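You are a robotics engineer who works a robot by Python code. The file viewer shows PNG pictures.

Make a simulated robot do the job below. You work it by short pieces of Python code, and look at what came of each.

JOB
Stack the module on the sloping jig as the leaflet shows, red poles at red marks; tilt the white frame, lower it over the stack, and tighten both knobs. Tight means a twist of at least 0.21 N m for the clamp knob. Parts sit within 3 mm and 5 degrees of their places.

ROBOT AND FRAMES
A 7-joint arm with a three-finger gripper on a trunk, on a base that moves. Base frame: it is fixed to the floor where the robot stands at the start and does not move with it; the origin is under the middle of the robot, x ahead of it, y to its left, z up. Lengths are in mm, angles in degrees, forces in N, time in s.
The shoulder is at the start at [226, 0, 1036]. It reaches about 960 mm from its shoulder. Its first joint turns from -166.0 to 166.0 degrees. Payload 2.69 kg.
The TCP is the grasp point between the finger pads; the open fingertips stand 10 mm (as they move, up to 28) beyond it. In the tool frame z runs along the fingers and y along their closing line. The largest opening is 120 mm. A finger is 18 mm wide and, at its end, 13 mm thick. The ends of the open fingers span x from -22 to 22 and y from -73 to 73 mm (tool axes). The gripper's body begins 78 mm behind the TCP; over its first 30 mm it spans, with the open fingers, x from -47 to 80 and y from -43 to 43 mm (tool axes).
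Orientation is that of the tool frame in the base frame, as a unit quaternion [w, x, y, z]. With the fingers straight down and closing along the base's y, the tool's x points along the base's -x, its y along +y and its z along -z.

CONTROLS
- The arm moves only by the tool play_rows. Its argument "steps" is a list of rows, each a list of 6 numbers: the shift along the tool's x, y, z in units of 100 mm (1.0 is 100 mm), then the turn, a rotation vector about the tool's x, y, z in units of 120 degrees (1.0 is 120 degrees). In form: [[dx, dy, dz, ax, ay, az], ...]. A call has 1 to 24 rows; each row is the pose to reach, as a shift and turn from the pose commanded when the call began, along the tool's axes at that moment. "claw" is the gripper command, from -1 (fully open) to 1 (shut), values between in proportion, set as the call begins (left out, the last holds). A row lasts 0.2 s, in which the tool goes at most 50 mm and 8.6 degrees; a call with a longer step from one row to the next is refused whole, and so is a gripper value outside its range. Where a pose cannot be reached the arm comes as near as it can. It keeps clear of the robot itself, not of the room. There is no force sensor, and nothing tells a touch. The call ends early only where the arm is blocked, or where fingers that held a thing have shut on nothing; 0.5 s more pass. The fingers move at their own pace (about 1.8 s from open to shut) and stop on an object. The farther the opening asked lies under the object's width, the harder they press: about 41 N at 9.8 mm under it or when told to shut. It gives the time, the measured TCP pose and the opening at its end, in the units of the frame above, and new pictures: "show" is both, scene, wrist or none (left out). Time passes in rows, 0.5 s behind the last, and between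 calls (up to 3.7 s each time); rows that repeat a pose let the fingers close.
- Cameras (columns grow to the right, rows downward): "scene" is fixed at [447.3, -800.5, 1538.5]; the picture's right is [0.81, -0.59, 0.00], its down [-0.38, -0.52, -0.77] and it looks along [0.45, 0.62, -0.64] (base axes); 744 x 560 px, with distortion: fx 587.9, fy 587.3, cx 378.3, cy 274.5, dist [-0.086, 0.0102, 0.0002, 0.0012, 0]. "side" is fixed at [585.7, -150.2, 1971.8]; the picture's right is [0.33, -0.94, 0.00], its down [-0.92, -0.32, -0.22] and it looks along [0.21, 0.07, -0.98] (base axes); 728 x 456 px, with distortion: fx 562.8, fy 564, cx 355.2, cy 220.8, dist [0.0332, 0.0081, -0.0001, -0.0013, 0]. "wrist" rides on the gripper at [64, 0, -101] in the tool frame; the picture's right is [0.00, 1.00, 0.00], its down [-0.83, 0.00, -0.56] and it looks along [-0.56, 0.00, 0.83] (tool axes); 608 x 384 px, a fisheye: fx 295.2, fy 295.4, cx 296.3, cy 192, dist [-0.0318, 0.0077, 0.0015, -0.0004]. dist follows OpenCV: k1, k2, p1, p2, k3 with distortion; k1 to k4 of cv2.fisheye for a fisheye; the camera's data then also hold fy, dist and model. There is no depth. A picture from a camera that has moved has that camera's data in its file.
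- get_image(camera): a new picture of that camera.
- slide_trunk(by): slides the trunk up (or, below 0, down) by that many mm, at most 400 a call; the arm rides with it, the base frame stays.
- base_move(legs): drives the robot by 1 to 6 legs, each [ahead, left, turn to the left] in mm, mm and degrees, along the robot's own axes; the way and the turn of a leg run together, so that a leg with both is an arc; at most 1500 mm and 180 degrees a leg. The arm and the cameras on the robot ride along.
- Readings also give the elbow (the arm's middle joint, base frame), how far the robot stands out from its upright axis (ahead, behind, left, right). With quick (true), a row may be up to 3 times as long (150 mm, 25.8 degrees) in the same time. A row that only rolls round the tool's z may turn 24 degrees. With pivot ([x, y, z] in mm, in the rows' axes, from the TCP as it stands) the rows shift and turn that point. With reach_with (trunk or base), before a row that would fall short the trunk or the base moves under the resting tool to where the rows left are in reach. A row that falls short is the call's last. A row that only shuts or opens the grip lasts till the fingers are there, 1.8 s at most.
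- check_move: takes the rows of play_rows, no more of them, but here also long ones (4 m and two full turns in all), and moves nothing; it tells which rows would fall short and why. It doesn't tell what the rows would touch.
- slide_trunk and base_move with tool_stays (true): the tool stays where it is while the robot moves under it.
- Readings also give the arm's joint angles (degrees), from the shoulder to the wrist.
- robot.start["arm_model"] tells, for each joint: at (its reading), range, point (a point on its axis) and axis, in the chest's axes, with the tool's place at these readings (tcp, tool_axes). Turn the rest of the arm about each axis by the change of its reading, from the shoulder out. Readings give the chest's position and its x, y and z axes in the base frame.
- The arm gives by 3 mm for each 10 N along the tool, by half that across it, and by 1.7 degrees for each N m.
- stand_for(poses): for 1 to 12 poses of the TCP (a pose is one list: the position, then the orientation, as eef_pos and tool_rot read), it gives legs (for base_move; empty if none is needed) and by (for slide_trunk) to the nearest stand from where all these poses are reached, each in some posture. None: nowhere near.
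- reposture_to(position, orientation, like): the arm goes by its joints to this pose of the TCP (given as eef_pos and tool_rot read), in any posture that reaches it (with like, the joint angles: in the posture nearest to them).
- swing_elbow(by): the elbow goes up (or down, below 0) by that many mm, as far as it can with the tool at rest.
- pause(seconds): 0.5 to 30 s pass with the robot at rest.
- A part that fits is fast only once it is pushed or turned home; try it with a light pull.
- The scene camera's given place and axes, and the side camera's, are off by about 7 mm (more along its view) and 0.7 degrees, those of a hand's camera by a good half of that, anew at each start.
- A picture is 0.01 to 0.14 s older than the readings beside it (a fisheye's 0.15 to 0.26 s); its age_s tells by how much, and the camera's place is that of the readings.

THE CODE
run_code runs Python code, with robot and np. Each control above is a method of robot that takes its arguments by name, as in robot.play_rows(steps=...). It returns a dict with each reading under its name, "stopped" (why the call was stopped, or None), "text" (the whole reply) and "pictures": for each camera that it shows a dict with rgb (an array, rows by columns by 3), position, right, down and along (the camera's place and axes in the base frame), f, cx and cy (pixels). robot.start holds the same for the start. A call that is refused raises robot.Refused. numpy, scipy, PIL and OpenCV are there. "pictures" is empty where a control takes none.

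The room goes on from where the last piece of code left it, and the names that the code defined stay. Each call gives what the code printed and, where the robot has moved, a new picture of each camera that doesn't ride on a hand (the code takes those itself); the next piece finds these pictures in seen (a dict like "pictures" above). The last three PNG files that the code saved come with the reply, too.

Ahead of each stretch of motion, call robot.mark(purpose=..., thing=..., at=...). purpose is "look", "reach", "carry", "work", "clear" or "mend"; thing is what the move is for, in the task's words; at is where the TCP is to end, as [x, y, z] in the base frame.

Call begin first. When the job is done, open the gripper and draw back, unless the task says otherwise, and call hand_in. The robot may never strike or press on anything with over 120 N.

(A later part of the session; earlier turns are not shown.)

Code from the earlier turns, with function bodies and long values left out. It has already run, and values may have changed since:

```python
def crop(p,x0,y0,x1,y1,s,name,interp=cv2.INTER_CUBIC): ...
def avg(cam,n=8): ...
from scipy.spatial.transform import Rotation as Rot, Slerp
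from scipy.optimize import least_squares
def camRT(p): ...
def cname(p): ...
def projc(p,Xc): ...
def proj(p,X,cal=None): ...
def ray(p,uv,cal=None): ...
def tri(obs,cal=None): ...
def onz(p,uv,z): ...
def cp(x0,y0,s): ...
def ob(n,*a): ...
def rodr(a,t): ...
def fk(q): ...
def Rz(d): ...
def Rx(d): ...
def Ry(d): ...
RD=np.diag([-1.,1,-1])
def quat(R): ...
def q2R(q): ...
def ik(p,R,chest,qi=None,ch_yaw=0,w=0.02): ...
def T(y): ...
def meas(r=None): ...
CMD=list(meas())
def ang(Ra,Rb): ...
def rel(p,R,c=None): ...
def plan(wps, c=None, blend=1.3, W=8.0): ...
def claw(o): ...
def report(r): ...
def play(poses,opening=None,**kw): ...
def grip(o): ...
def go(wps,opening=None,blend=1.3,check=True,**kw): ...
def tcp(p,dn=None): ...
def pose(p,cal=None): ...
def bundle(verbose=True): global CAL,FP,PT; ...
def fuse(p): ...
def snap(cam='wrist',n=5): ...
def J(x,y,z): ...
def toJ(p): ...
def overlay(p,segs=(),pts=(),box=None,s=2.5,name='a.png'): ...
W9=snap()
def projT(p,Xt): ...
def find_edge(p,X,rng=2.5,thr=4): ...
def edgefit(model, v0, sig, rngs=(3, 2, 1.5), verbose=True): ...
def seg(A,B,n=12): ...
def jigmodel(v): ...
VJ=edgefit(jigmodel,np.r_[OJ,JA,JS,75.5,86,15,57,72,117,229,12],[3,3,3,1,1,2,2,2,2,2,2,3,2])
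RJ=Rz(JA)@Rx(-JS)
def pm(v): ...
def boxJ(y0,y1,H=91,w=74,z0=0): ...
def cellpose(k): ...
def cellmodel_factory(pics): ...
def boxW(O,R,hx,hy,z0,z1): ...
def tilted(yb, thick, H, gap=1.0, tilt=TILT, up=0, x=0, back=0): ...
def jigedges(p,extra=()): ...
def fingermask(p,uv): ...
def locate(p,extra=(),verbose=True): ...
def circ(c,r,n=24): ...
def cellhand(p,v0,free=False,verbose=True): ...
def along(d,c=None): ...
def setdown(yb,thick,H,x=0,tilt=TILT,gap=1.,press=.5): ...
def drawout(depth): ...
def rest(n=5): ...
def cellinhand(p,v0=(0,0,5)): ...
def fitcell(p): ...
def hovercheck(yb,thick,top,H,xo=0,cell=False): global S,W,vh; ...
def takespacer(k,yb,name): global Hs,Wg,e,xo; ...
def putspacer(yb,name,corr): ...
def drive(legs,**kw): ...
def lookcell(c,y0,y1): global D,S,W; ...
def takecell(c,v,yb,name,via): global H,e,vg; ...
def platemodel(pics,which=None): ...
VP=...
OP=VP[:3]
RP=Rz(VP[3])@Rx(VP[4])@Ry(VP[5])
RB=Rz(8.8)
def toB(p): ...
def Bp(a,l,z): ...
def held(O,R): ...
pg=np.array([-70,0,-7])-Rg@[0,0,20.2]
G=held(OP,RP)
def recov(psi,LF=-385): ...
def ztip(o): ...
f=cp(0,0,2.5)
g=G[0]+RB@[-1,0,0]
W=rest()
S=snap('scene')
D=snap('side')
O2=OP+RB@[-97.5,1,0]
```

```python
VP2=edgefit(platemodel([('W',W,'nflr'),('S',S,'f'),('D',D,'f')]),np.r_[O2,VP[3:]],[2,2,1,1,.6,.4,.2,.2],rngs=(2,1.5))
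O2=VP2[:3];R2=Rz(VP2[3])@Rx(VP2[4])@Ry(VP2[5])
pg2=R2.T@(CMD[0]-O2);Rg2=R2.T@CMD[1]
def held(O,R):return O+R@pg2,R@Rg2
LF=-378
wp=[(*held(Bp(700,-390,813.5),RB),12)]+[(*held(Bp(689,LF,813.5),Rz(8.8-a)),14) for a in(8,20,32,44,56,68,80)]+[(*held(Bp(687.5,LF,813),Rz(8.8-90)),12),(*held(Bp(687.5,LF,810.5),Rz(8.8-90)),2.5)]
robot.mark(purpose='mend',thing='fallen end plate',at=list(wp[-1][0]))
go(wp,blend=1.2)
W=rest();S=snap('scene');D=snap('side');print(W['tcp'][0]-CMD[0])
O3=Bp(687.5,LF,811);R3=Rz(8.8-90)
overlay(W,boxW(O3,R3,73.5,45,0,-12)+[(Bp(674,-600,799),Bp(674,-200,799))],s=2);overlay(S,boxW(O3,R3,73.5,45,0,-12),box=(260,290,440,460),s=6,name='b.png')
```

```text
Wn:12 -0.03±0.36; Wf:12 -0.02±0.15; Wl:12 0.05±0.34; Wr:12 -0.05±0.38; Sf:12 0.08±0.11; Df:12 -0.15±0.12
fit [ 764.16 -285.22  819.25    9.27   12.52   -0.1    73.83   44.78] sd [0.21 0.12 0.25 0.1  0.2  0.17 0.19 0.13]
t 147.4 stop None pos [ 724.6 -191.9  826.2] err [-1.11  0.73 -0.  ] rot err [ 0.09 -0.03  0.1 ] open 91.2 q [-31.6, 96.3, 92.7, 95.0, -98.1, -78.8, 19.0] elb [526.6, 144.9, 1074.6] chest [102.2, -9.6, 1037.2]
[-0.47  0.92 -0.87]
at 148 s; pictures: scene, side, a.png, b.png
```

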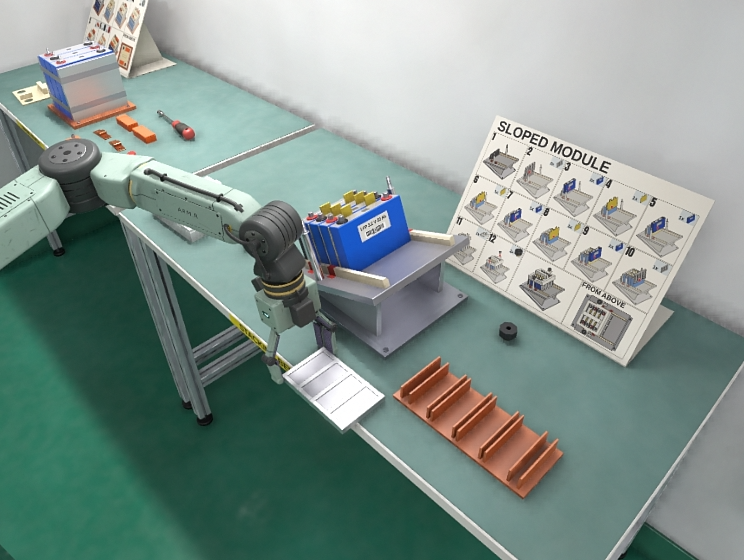

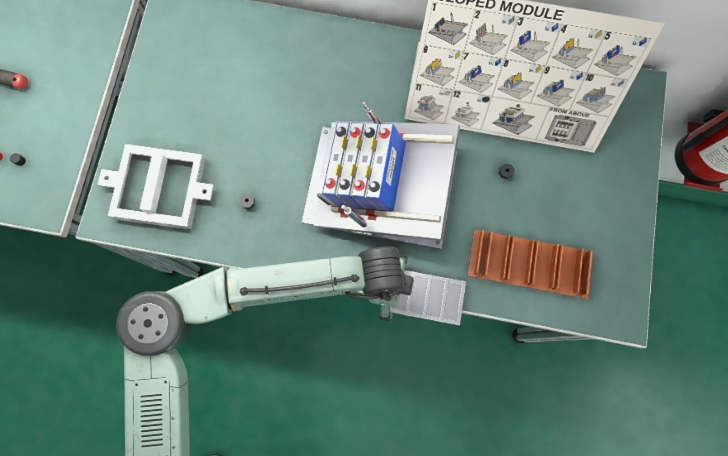

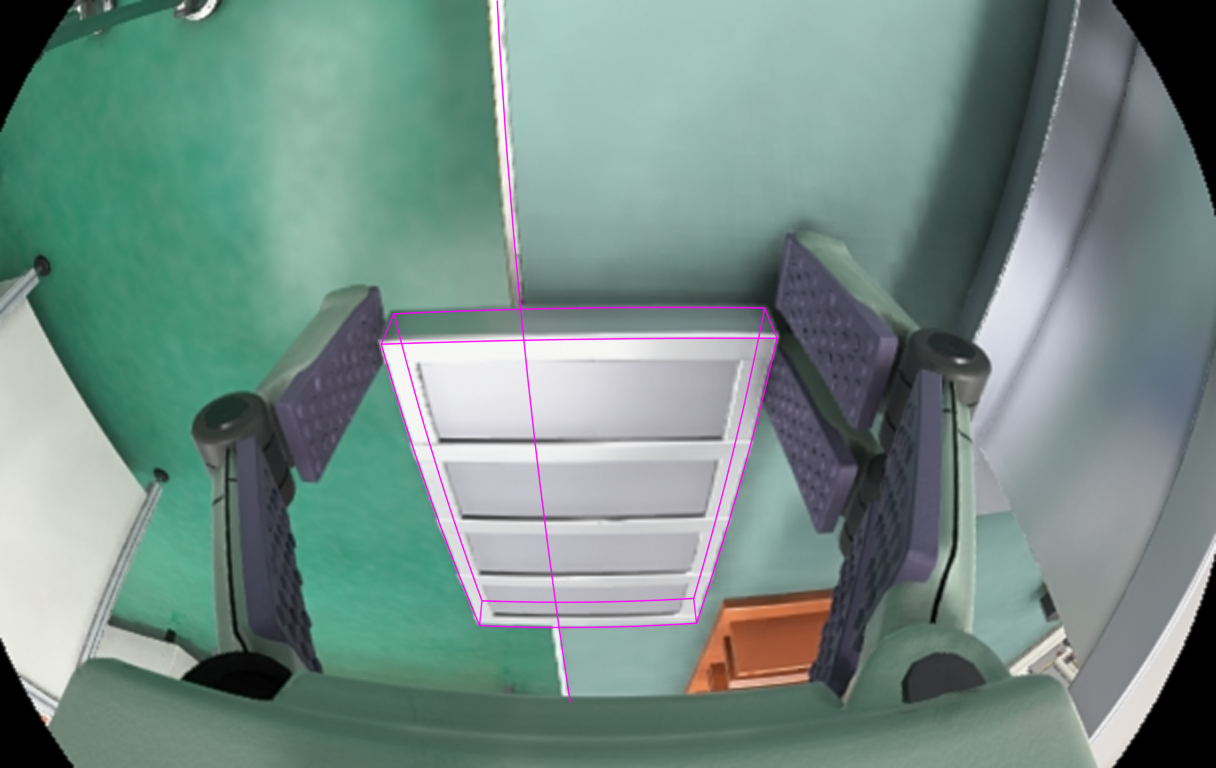

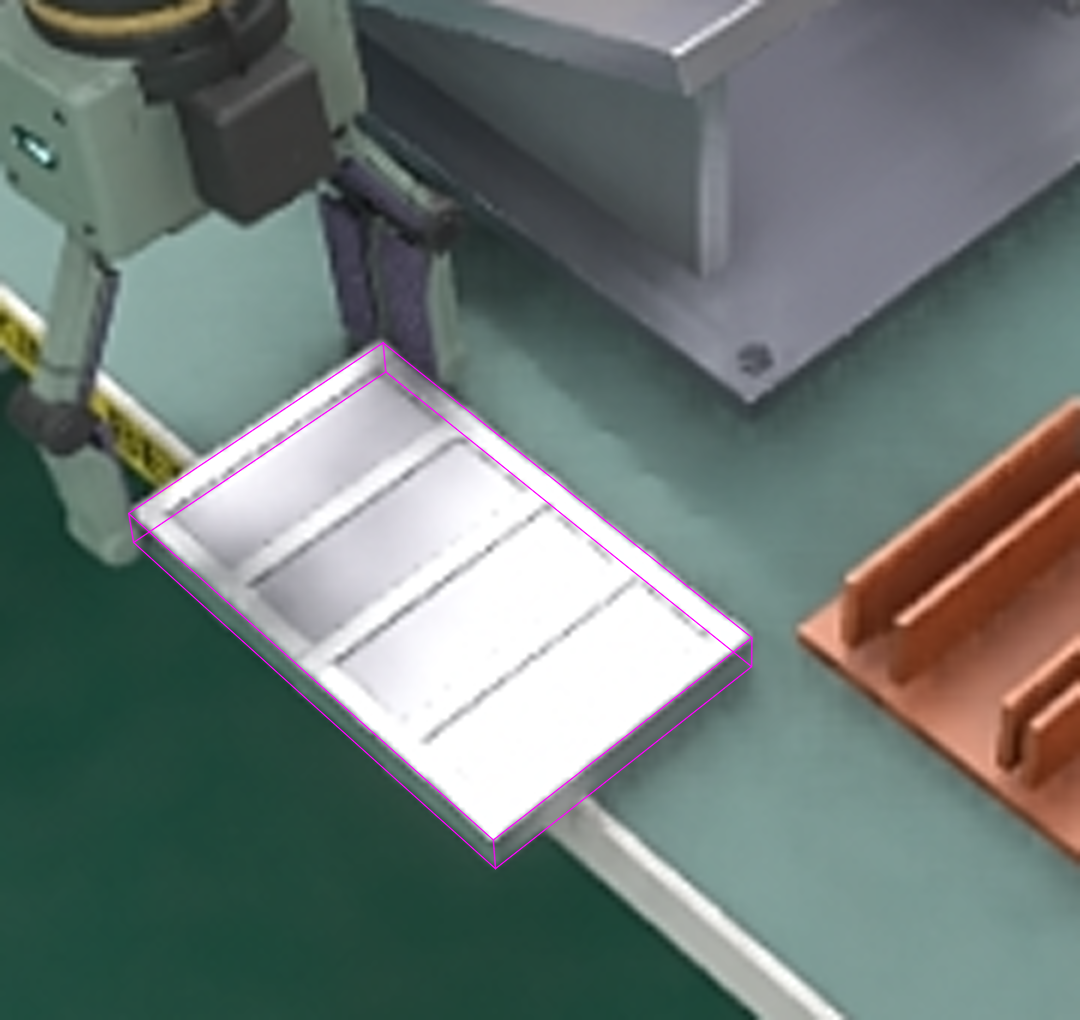

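```python
RH=RB@Ry(-90)@Rz(-90)@RD
robot.mark(purpose='mend',thing='fallen end plate',at=list(Bp(638,LF,805)))
grip(104)
p0=CMD[0].copy()
go([(p0+[0,0,45],CMD[1],18)],blend=1.2)
go([(Bp(610,-355,868),RB@Ry(-48)@Rz(-90)@RD),(Bp(592,LF,815),RB@Ry(-84)@Rz(-90)@RD),(Bp(600,LF,805),RH,10)],opening=36,blend=1.5)
W=rest();S=snap('scene');D=snap('side');print(toB(W['tcp'][0]-CMD[0]))
overlay(W,boxW(O3,R3,73.5,45,0,-12)+[(Bp(670,-600,799),Bp(670,-200,799))],s=2);overlay(S,boxW(O3,R3,73.5,45,0,-12),box=(220,310,420,500),s=5,name='b.png')
```

```text
t 148.7 stop None pos [ 724.7 -191.9  826.3] err [-1.01  0.73  0.1 ] rot err [0.01 0.04 0.1 ] open 103.7 q [-31.5, 96.3, 92.7, 95.0, -98.1, -78.9, 19.0] elb [526.6, 144.9, 1074.6] chest [102.1, -9.6, 1037.3]
t 150.0 stop None pos [ 725.4 -192.5  869.9] err [-0.31  0.13 -1.3 ] rot err [ 0.02 -0.12  0.1 ] open 103.7 q [-31.6, 99.6, 89.2, 94.2, -101.7, -82.2, 19.3] elb [521.1, 144.9, 1098.1] chest [102.1, -9.6, 1036.7]
t 153.2 stop None pos [ 649.3 -280.8  802.1] err [-1.47  0.96 -2.9 ] rot err [ 0.06 -0.37 -0.05] open 35.8 q [21.5, 107.0, 146.8, 116.5, -37.9, -115.1, -69.2] elb [520.3, -158.3, 1110.3] chest [100.9, -9.7, 1034.8]
[-1.21  0.66 -1.15]
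at 154 s; pictures: scene, side, a.png, b.png
```

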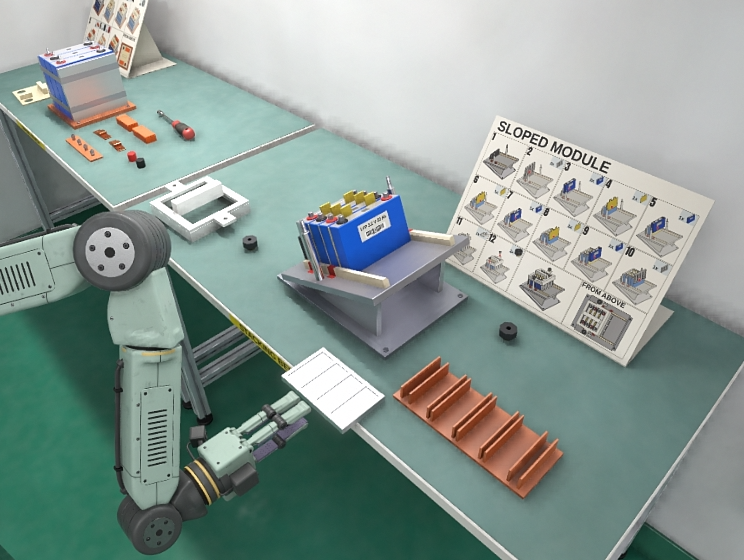

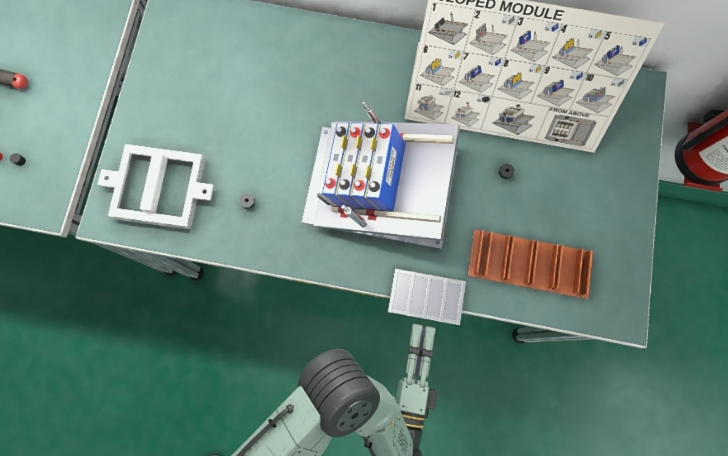

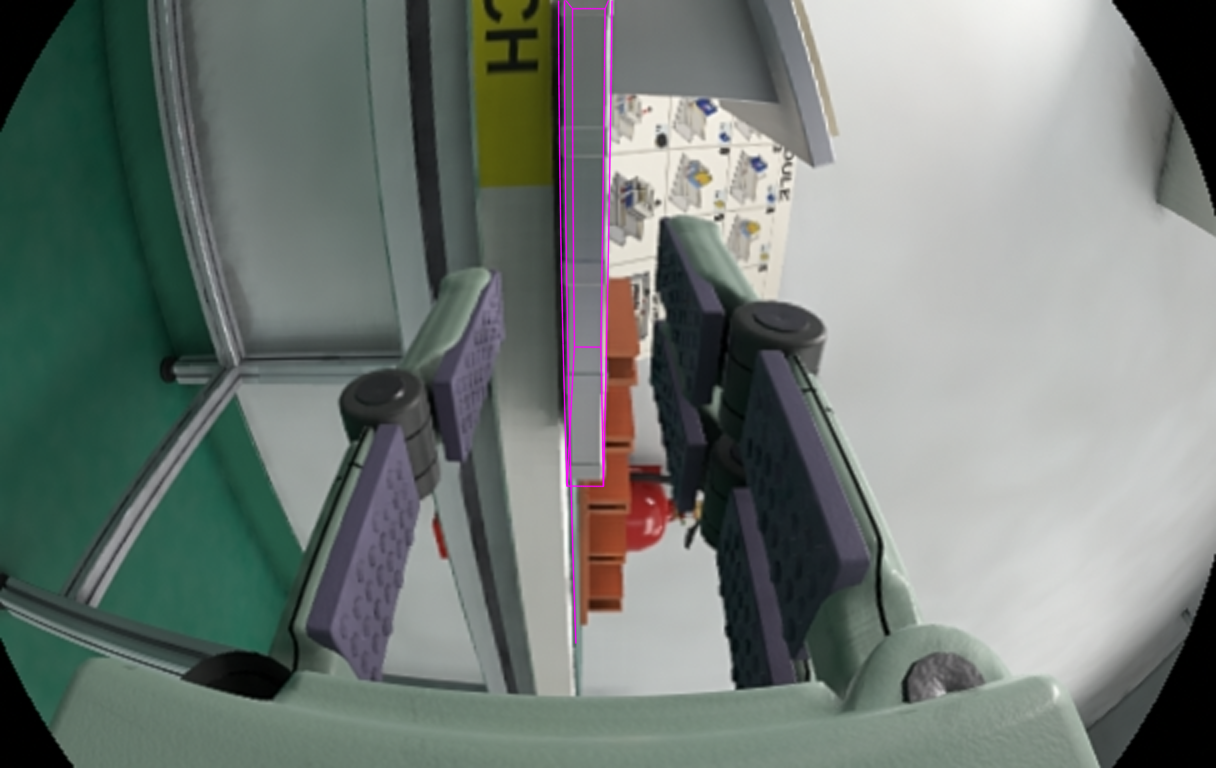

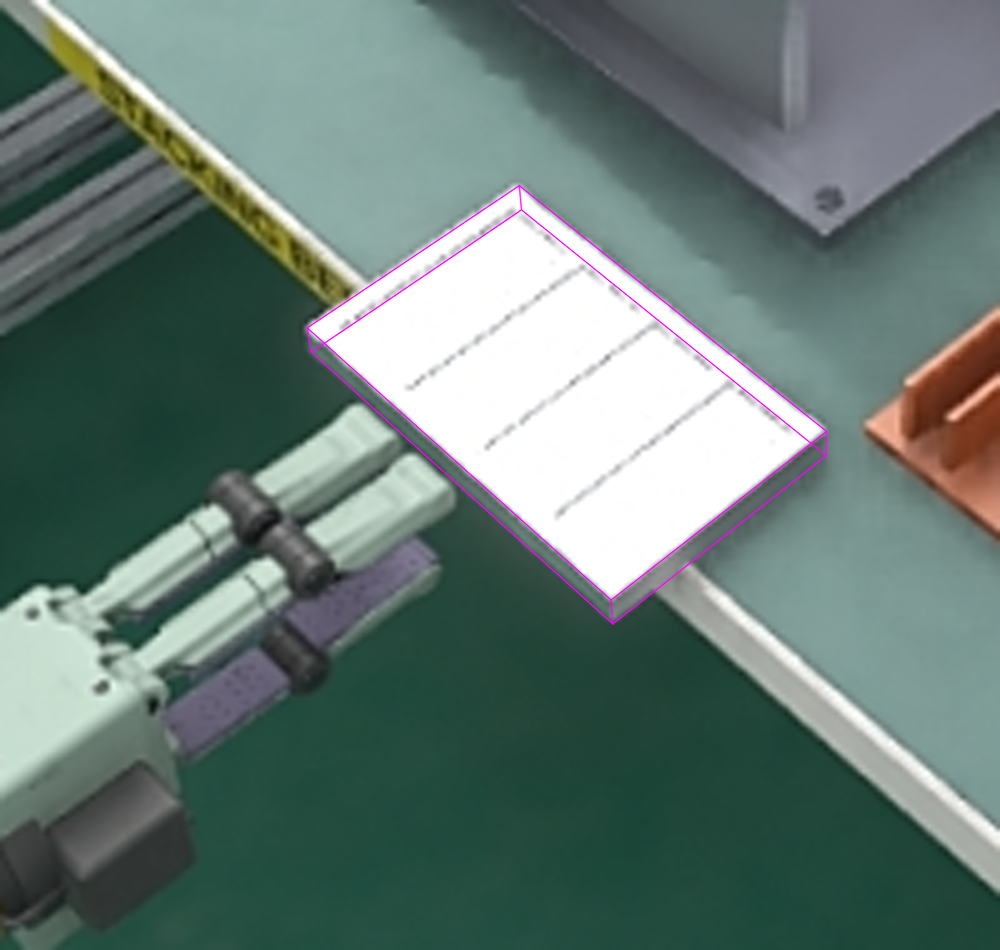

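```python
VP3=edgefit(platemodel([('S',S,'nflr'),('D',D,'nflr')]),np.r_[O3,8.8-90,0,0,73.7,45],[2,2,.5,1,.1,.1,.3,.3],rngs=(2,1.5));print(toB(VP3[:3]))
CMD[0]=CMD[0]+RB@[-1.3,.2,-1.0]
a_=toB(VP3[:3])
go([(Bp(a_[0]-45.5-4,a_[1],805.2),RH,14)],opening=24,blend=1.5)
grip(0)
W=rest();S=snap('scene');print(toB(W['tcp'][0]))
def plateinhand(p):
    t,R=tcp(p)
    def m(v):
        Rp=R@Rot.from_rotvec(np.radians(v[3:6])).as_matrix();O=t+R@v[:3];L=[]
        def e(n,X):L.append((n,p,O+np.array(X)@Rp.T))
        for x in(39,32,3.5,-3.5,-74): e(str(x),seg((x,-4,0),(x,4,0),5))
        for s in(1,-1): e('s',seg((42,s*5.7,0),(64,s*5.7,0)));e('s',seg((-65,s*5.7,0),(-42,s*5.7,0)))
        return L
    return m
overlay(W,[X for n,p,X in plateinhand(W)([0,0,4,0,0,0])],box=(180,0,420,320),s=4);overlay(W9,[X for n,p,X in plateinhand(W9)([-.6,0,1.1,0,0,0])],box=(180,0,420,320),s=4,name='b.png');crop(S,230,320,400,490,6,'c.png')
```

```text
Sn:12 -0.02±0.10; Sf:12 0.00±0.05; Sl:12 -0.10±0.14; Sr:12 0.01±0.10; Dn:12 0.05±0.14; Df:12 -0.02±0.12; Dl:12 0.11±0.13; Dr:12 -0.01±0.15
fit [ 737.35 -267.25  810.14  -80.95   -0.02   -0.02   73.84   44.97] sd [0.14 0.15 0.27 0.14 0.1  0.09 0.12 0.11]
[ 687.78 -376.91  810.14]
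t 155.0 stop None pos [ 688.7 -275.   806. ] err [ 0.27 -0.17  0.8 ] rot err [ 0.11 -0.31  0.01] open 24.1 q [17.4, 106.9, 146.6, 112.9, -33.3, -110.9, -65.4] elb [531.3, -138.0, 1113.7] chest [100.5, -9.6, 1037.8]
t 156.0 stop None pos [ 688.7 -274.9  806.1] err [ 0.27 -0.07  0.9 ] rot err [ 0.11 -0.31  0.01] open 11.8 q [17.4, 106.9, 146.7, 113.0, -33.2, -110.9, -65.4] elb [531.3, -138.0, 1113.7] chest [100.6, -9.5, 1037.8]
[ 638.78 -377.44  805.71]
at 157 s; pictures: scene, side, a.png, b.png, c.png
```

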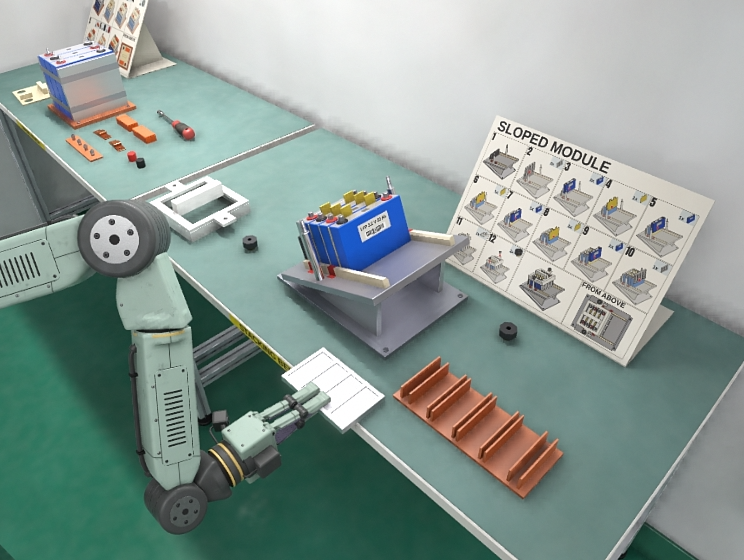

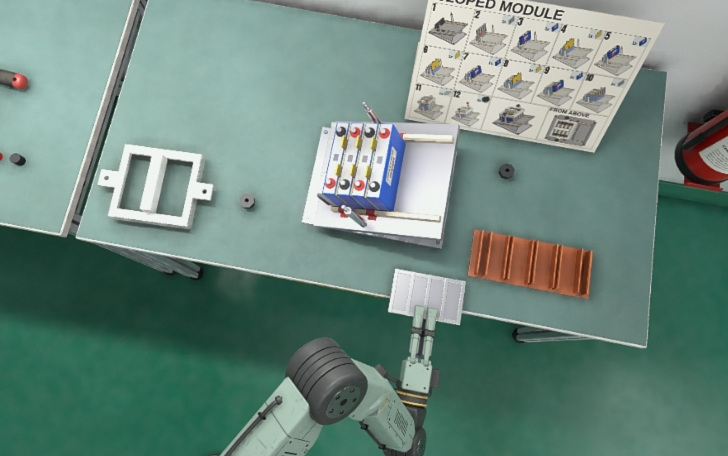

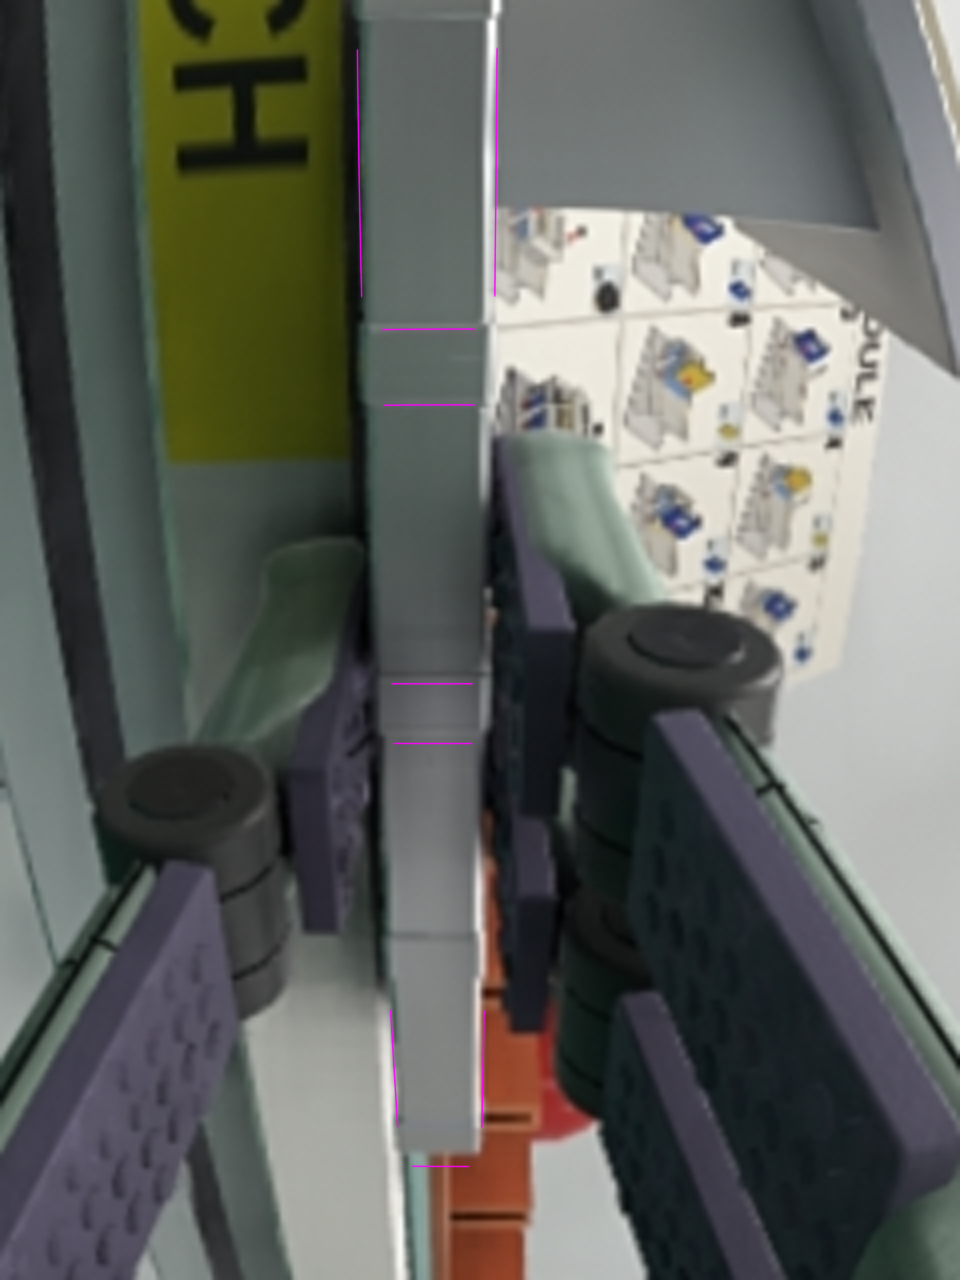

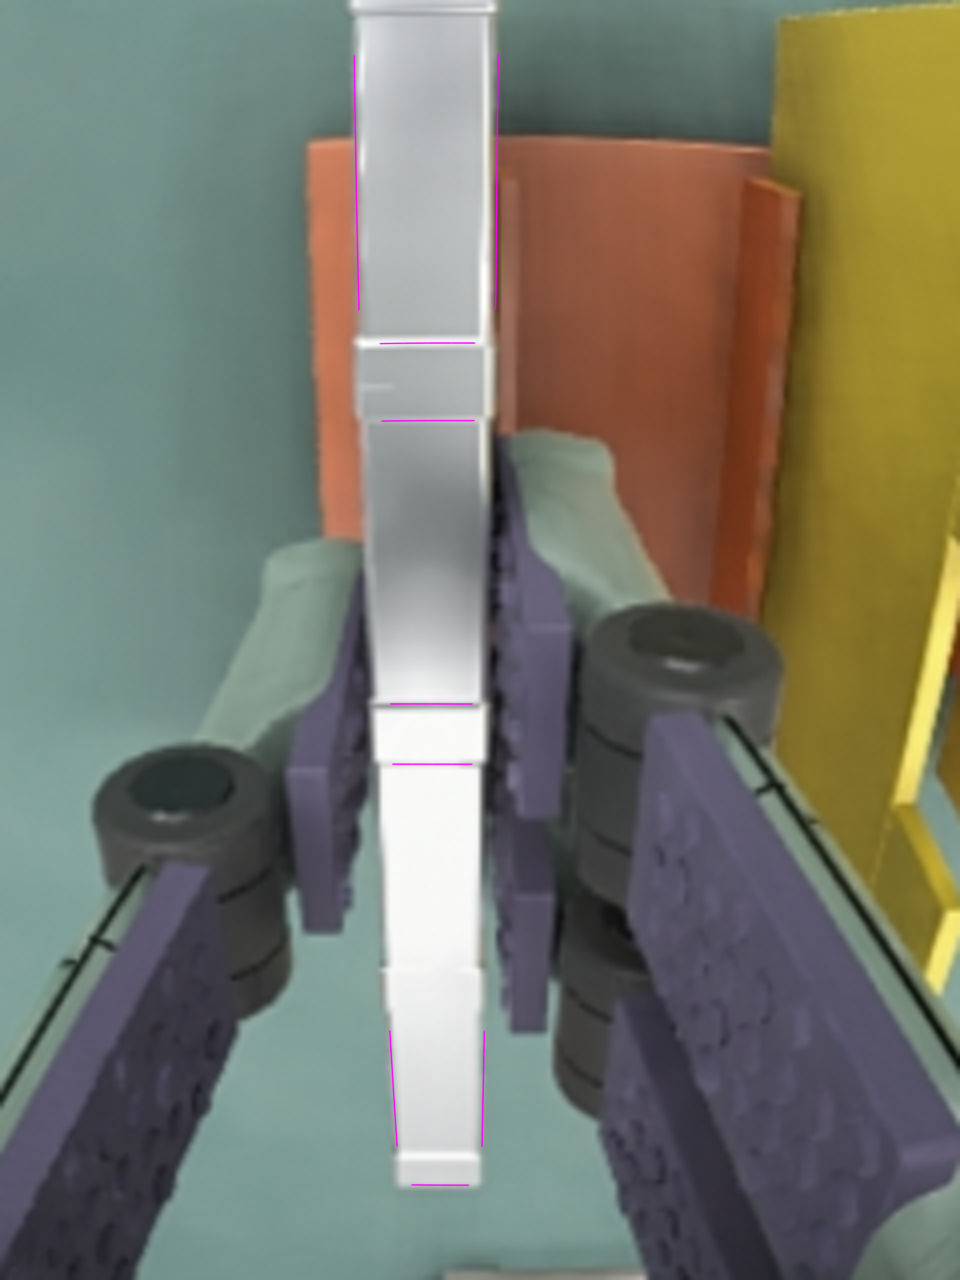

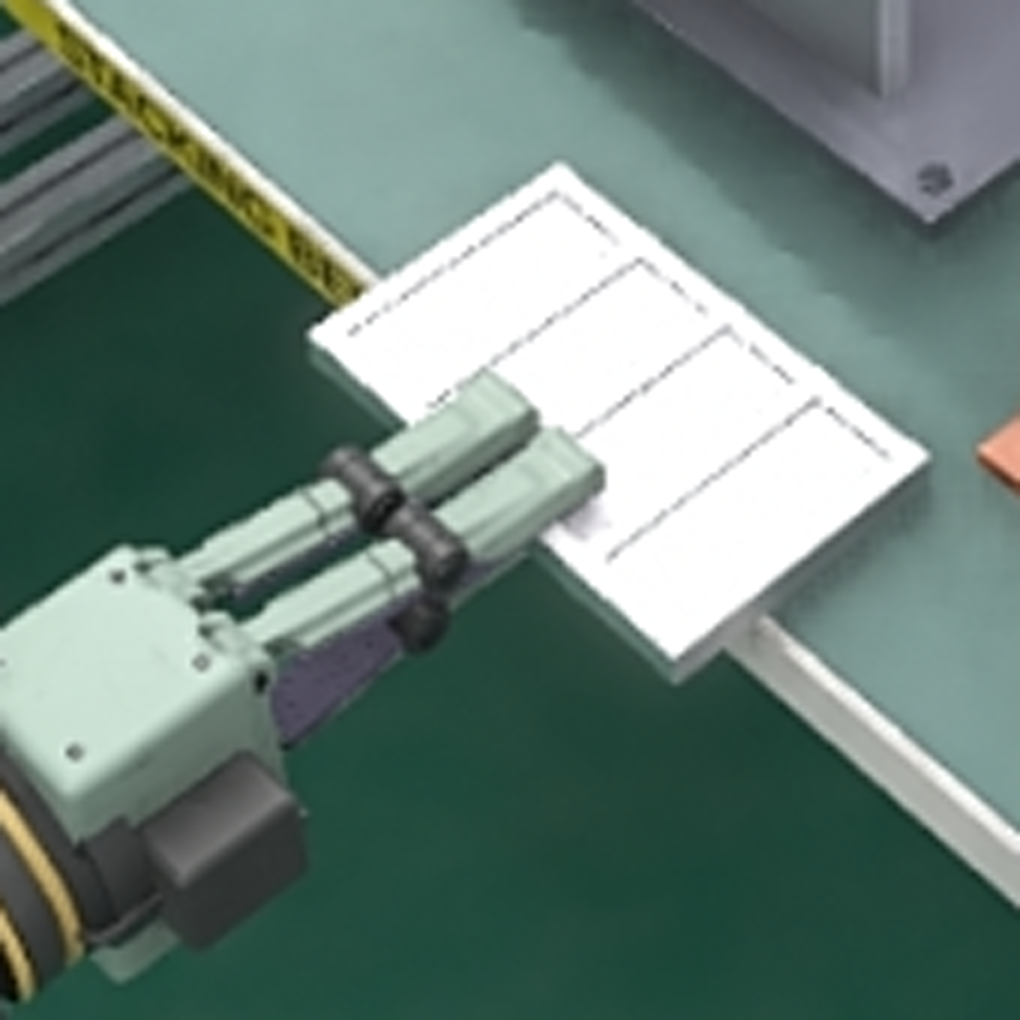

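```python
xs=np.array([67,39,32,3.5,-3.5,-32,-74]);vs=(np.array([16,325,402,674,733,937,1152])+.5)/4-.5
s=least_squares(lambda v:projT(W,np.c_[xs+v[0],0*xs,v[1]+xs*np.radians(v[2])])[:,1]-vs,[0,0,0]);print(s.x,s.fun);vpl=s.x;Wpin=W
robot.mark(purpose='mend',thing='fallen end plate',at=list(Bp(705,-377,1085)))
go([(Bp(640,-377,830),RB@Ry(-87)@Rz(-90)@RD,12),(Bp(675,-377,905),RB@Ry(-45)@Rz(-90)@RD),(Bp(705,-377,1000),T(8.8-90))],blend=1.5)
go([(Bp(705,-377,1050),T(8.8-60)),(Bp(705,-377,1085),T(8.8))],blend=1.5)
robot.mark(purpose='carry',thing='second end plate',at=list(tilted(-129,12,96)[0]))
drive([[240,0,0]])
W=snap();crop(np.hstack([w['rgb'][0:320,220:370] for w in (Wpin,W)]),0,0,300,320,4,'a.png')
```

```text
[-0.14  6.09 -0.48] [ 0.03  0.25 -0.4   0.08  0.03  0.08 -0.08]
t 160.0 stop None pos [ 754.7 -264.7 1000.3] err [0.32 0.01 0.3 ] rot err [-0.06 -0.25  0.2 ] open 11.8 q [-10.4, 106.1, 81.3, 66.8, -101.8, -103.9, 22.3] elb [549.0, 17.3, 1140.8] chest [101.7, -10.1, 1036.3]
t 163.1 stop None pos [ 754.9 -266.3 1084.1] err [ 0.52 -1.59 -0.9 ] rot err [0.22 0.13 0.31] open 11.8 q [-5.8, 115.5, 84.6, 54.5, -108.8, -108.5, -61.8] elb [523.5, -12.0, 1195.4] chest [101.7, -10.0, 1036.6]
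t 165.1 stop None pos [ 995.7 -263.4 1084.5] err [0. 0. 0.] rot err [0. 0. 0.] open 11.8 q [-5.7, 115.5, 84.5, 54.4, -108.7, -108.6, -61.6] elb [764.5, -14.8, 1192.5] chest [340.3, -10.4, 1035.2]
at 165 s; pictures: scene, side, a.png
```

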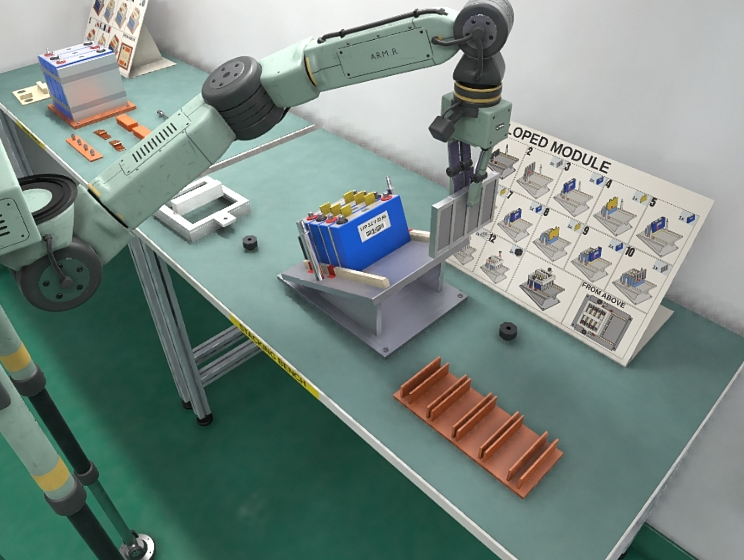

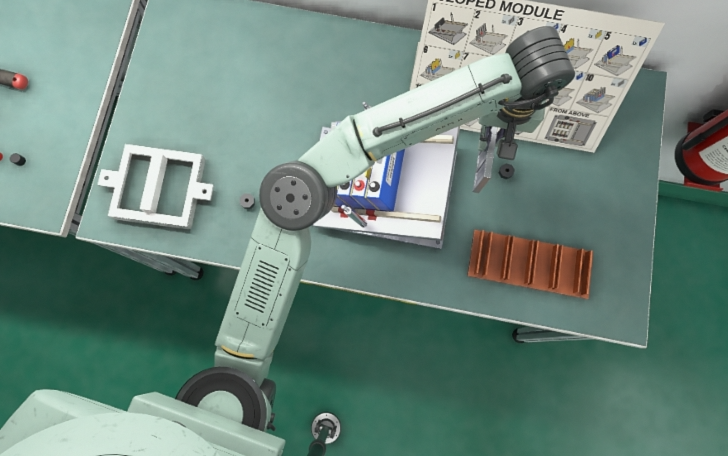

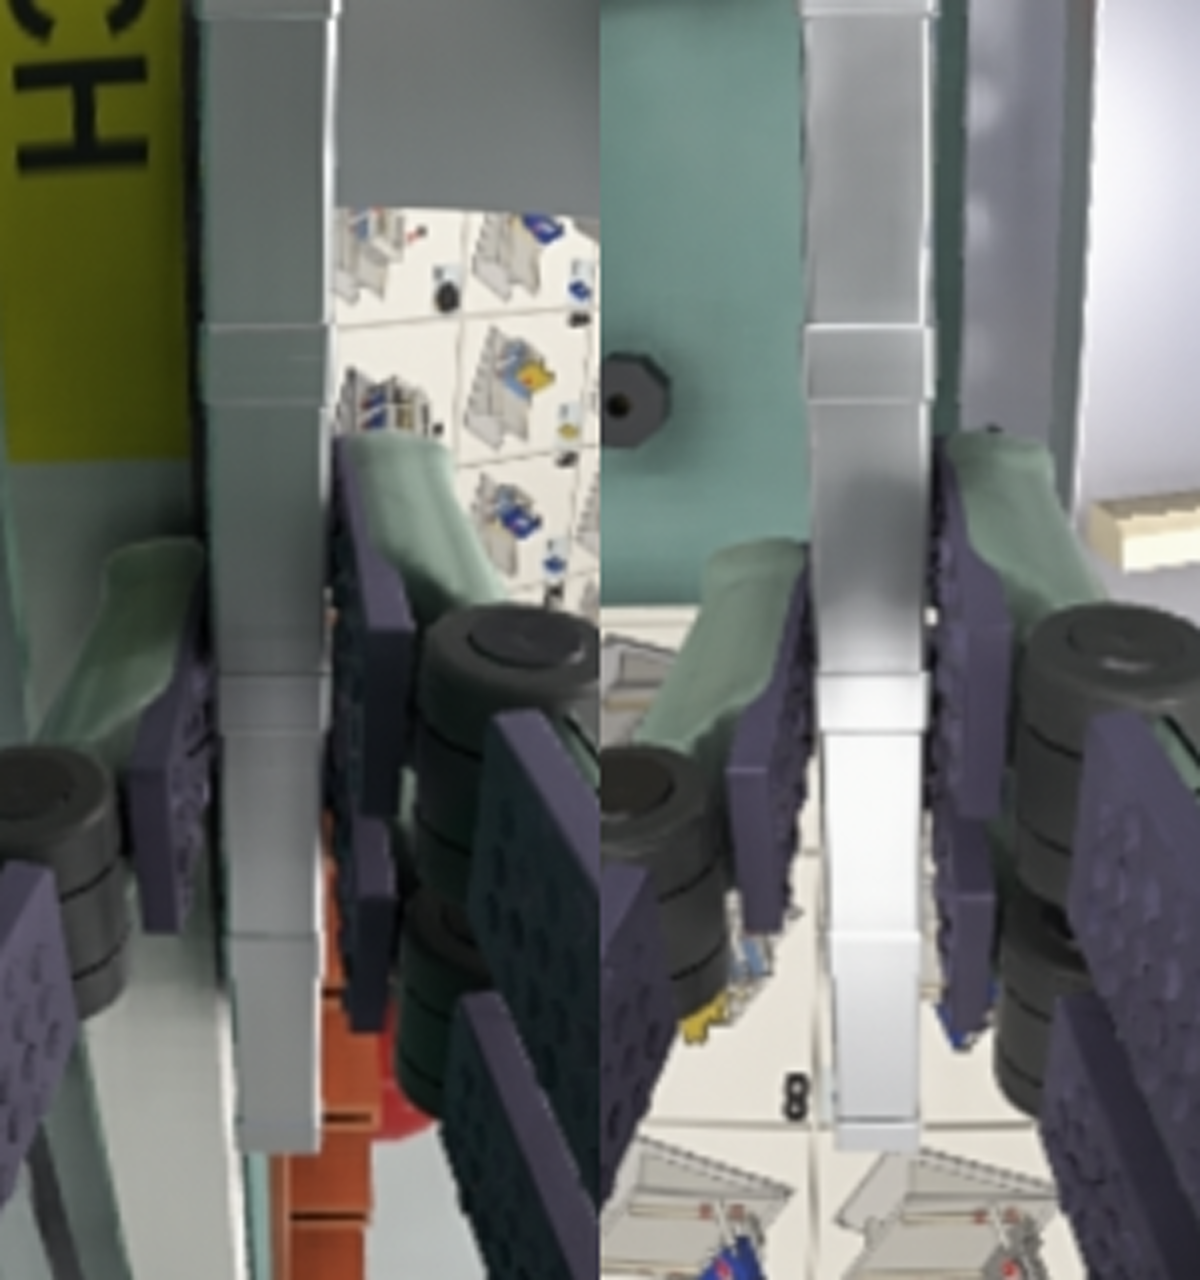

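```python
H=96.2;hp=tilted(-129.4,12,H,up=30,back=8,x=.5,tilt=13.5)
go([(tilted(-129.4,12,H,up=70,back=25,tilt=13.5)[0],hp[1],34),(*hp,22)],blend=1.8)
def locate2(p,verbose=True):
    p['dn']=np.zeros(6);ri,ro,h,wh,ww,dw,dh,wt=VJ[5:13];L=[]
    def e(n,A,B,k=12):
        X=np.array([J(*x) for x in seg(A,B,k)]);uv=proj(p,X);ok=(uv[:,1]>4)&~fingermask(p,uv)
        if ok.sum()>2:L.append((n,p,X[ok]))
    e('dhigh',(-65,-dh,0),(65,-dh,0),24);e('Fin',(ri,-220,0),(ri,-190,0));e('Fout',(ro,-220,h),(ro,-190,h))
    for y in(-25.5,-55.5,-85.5,-115.5):
        for s in(1,-1): e('vx',(s*7.2,y-3,91.3),(s*7.2,y+3,91.3),4);e('vy',(-4,y+s*5,91.3),(4,y+s*5,91.3),4)
    def m(v): p['dn']=np.array(v);return L
    v=edgefit(m,np.zeros(6),[.8,.8,.6,.1,.1,.1],verbose=verbose);p['dn']=v
    t,R=tcp(p);print('tcp in jig',toJ(t),'minus cmd',RJ.T@(t-p['cmd'][0]),'rot',np.degrees(Rot.from_matrix(p['cmd'][1].T@R).as_rotvec()));return L
W=rest();S=snap('scene');print('read',toJ(W['tcp'][0])-toJ(CMD[0]));L=locate2(W);t,R=tcp(W)
overlay(W,[X for n,p,X in L]+[(J(-74,-129,90.5),J(74,-129,90.5))],s=2)
overlay(S,boxW(t,R,74,6,5.7,H),box=(295,150,455,305),s=6,name='b.png')
```

```text
t 167.8 stop None pos [ 931.4 -127.7 1025.7] err [-1.09 -1.39  1.44] rot err [0.21 0.02 0.18] open 11.8 q [-40.4, 108.0, 73.4, 94.3, -112.8, -97.4, -68.2] elb [719.8, 183.2, 1156.4] chest [340.7, -10.3, 1035.7]
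read [-0.91 -1.62  1.23]
dhigh:24 -0.01±0.21; vx:4 0.09±0.16; vy:4 0.25±0.09; vx:4 -0.19±0.06; vy:4 -0.10±0.05; vx:4 0.28±0.10; vy:4 0.15±0.05; vx:4 0.07±0.14; vy:4 -0.22±0.05; vx:4 0.10±0.10; vy:4 0.15±0.10; vx:4 -0.40±0.18; vy:4 -0.22±0.10
fit [-0.51  0.76  0.22 -0.04  0.04  0.2 ] sd [0.19 0.19 0.12 0.08 0.11 0.11]
tcp in jig [  -0.8  -167.62  126.67] minus cmd [-1.3  -0.93  1.72] rot [ 0.24  0.13 -0.13]
at 168 s; pictures: scene, side, a.png, b.png
```

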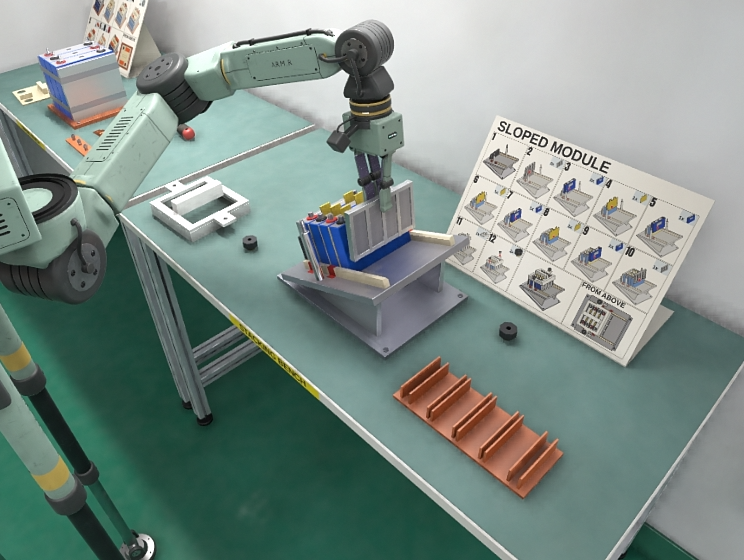

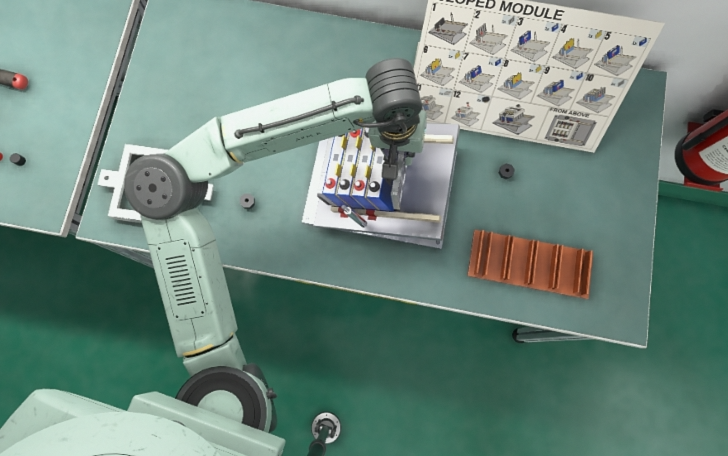

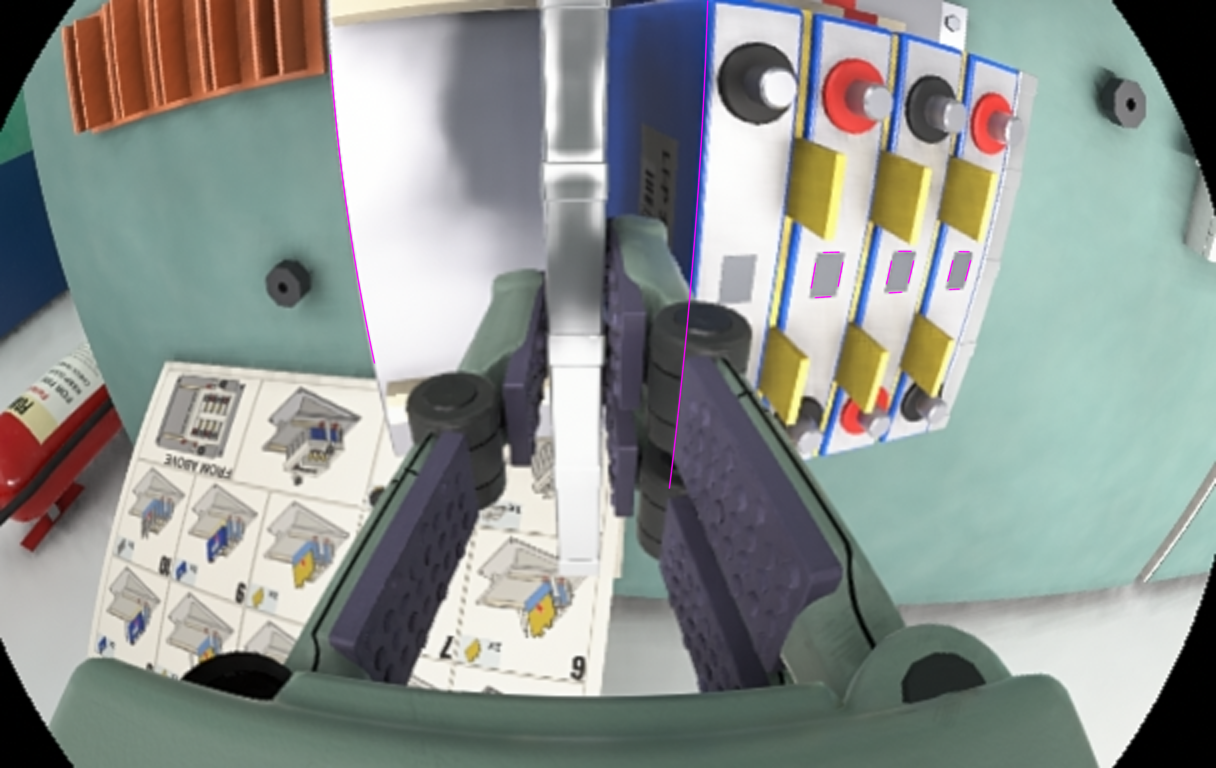

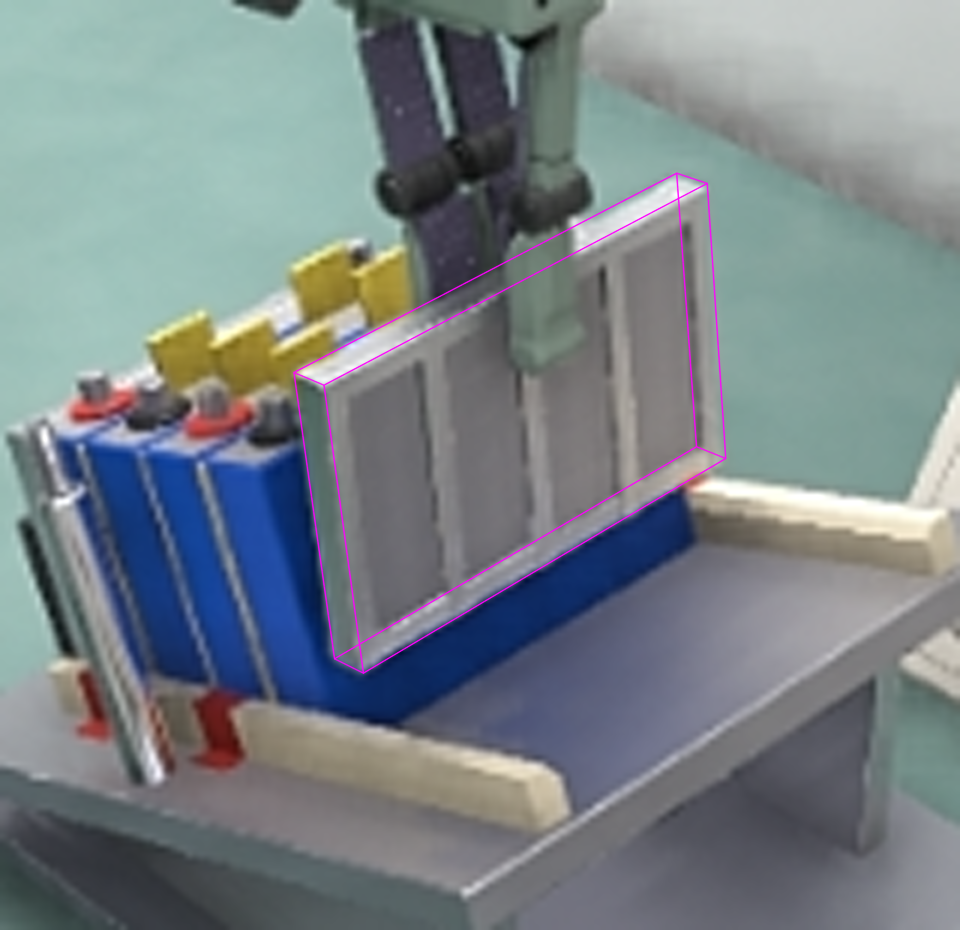

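```python
CMD[0]=CMD[0]+RJ@np.array([-.5,-.9,1.4])
setdown(-129.3,12,H,.4,13.5,gap=.5)
robot.mark(purpose='clear',thing='second end plate',at=list(along([0,0,-70])))
grip(18);drawout(22)
fc=(PT['fhL']+PT['fhR'])/2;d_=PT['fhL']-PT['fhR'];fa=np.degrees(np.arctan2(d_[1],d_[0]))-90;print(fc,fa,np.linalg.norm(d_))
robot.mark(purpose='reach',thing='white frame',at=[fc[0],fc[1],862])
go([([870,40,1050],Rz(10)@Rx(-4)@RD),([fc[0]+5,fc[1]-20,985],T(fa)),([fc[0],fc[1],920],T(fa),25)],opening=40,blend=1.8)
WF=rest();SF=snap('scene');DF=snap('side');print(WF['tcp'][0]-CMD[0])
overlay(WF,pts=[v for k,v in PT.items() if k[0] in 'fbk'],s=2.5)
overlay(SF,boxJ(-129,-141),box=(295,160,455,310),s=7,name='b.png');overlay(DF,boxJ(-129,-141),box=(290,95,450,245),s=7,name='c.png')
```

```text
t 169.7 stop None pos [ 932.8 -129.4  993.3] err [-0.03 -0.28  0.6 ] rot err [ 0.12 -0.32  0.31] open 11.8 q [-40.8, 105.3, 75.2, 97.2, -109.8, -95.0, -69.2] elb [725.6, 190.5, 1138.7] chest [340.6, -11.0, 1036.5]
set down, off by [ 0.48 -0.67  0.31]
t 170.3 stop None pos [ 932.8 -127.9  992.3] err [-0.03  1.22 -0.4 ] rot err [-0.36 -0.02  0.18] open 17.5 q [-40.5, 105.3, 75.6, 96.9, -109.9, -95.3, -69.2] elb [724.6, 189.0, 1140.8] chest [340.5, -11.1, 1036.4]
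t 172.7 stop None pos [ 931.4 -118.8 1060.3] err [ 0.25 -0.52 -1.56] rot err [-0.14  0.1   0.06] open 17.5 q [-40.3, 110.6, 71.2, 90.7, -114.9, -100.8, -66.7] elb [712.1, 179.0, 1172.8] chest [340.5, -11.1, 1036.1]
[767.56 341.88 830.54] 11.43878548792408 205.37989411177307
t 176.2 stop None pos [768.6 342.7 918.6] err [ 1.04  0.82 -1.4 ] rot err [ 0.26 -0.32  0.42] open 39.8 q [-100.4, 98.1, 79.1, 104.6, -101.0, -98.2, -16.9] elb [414.6, 347.6, 1095.4] chest [340.5, -11.1, 1036.5]
[ 1.61  0.7  -1.83]
at 177 s; pictures: scene, side, a.png, b.png, c.png
```

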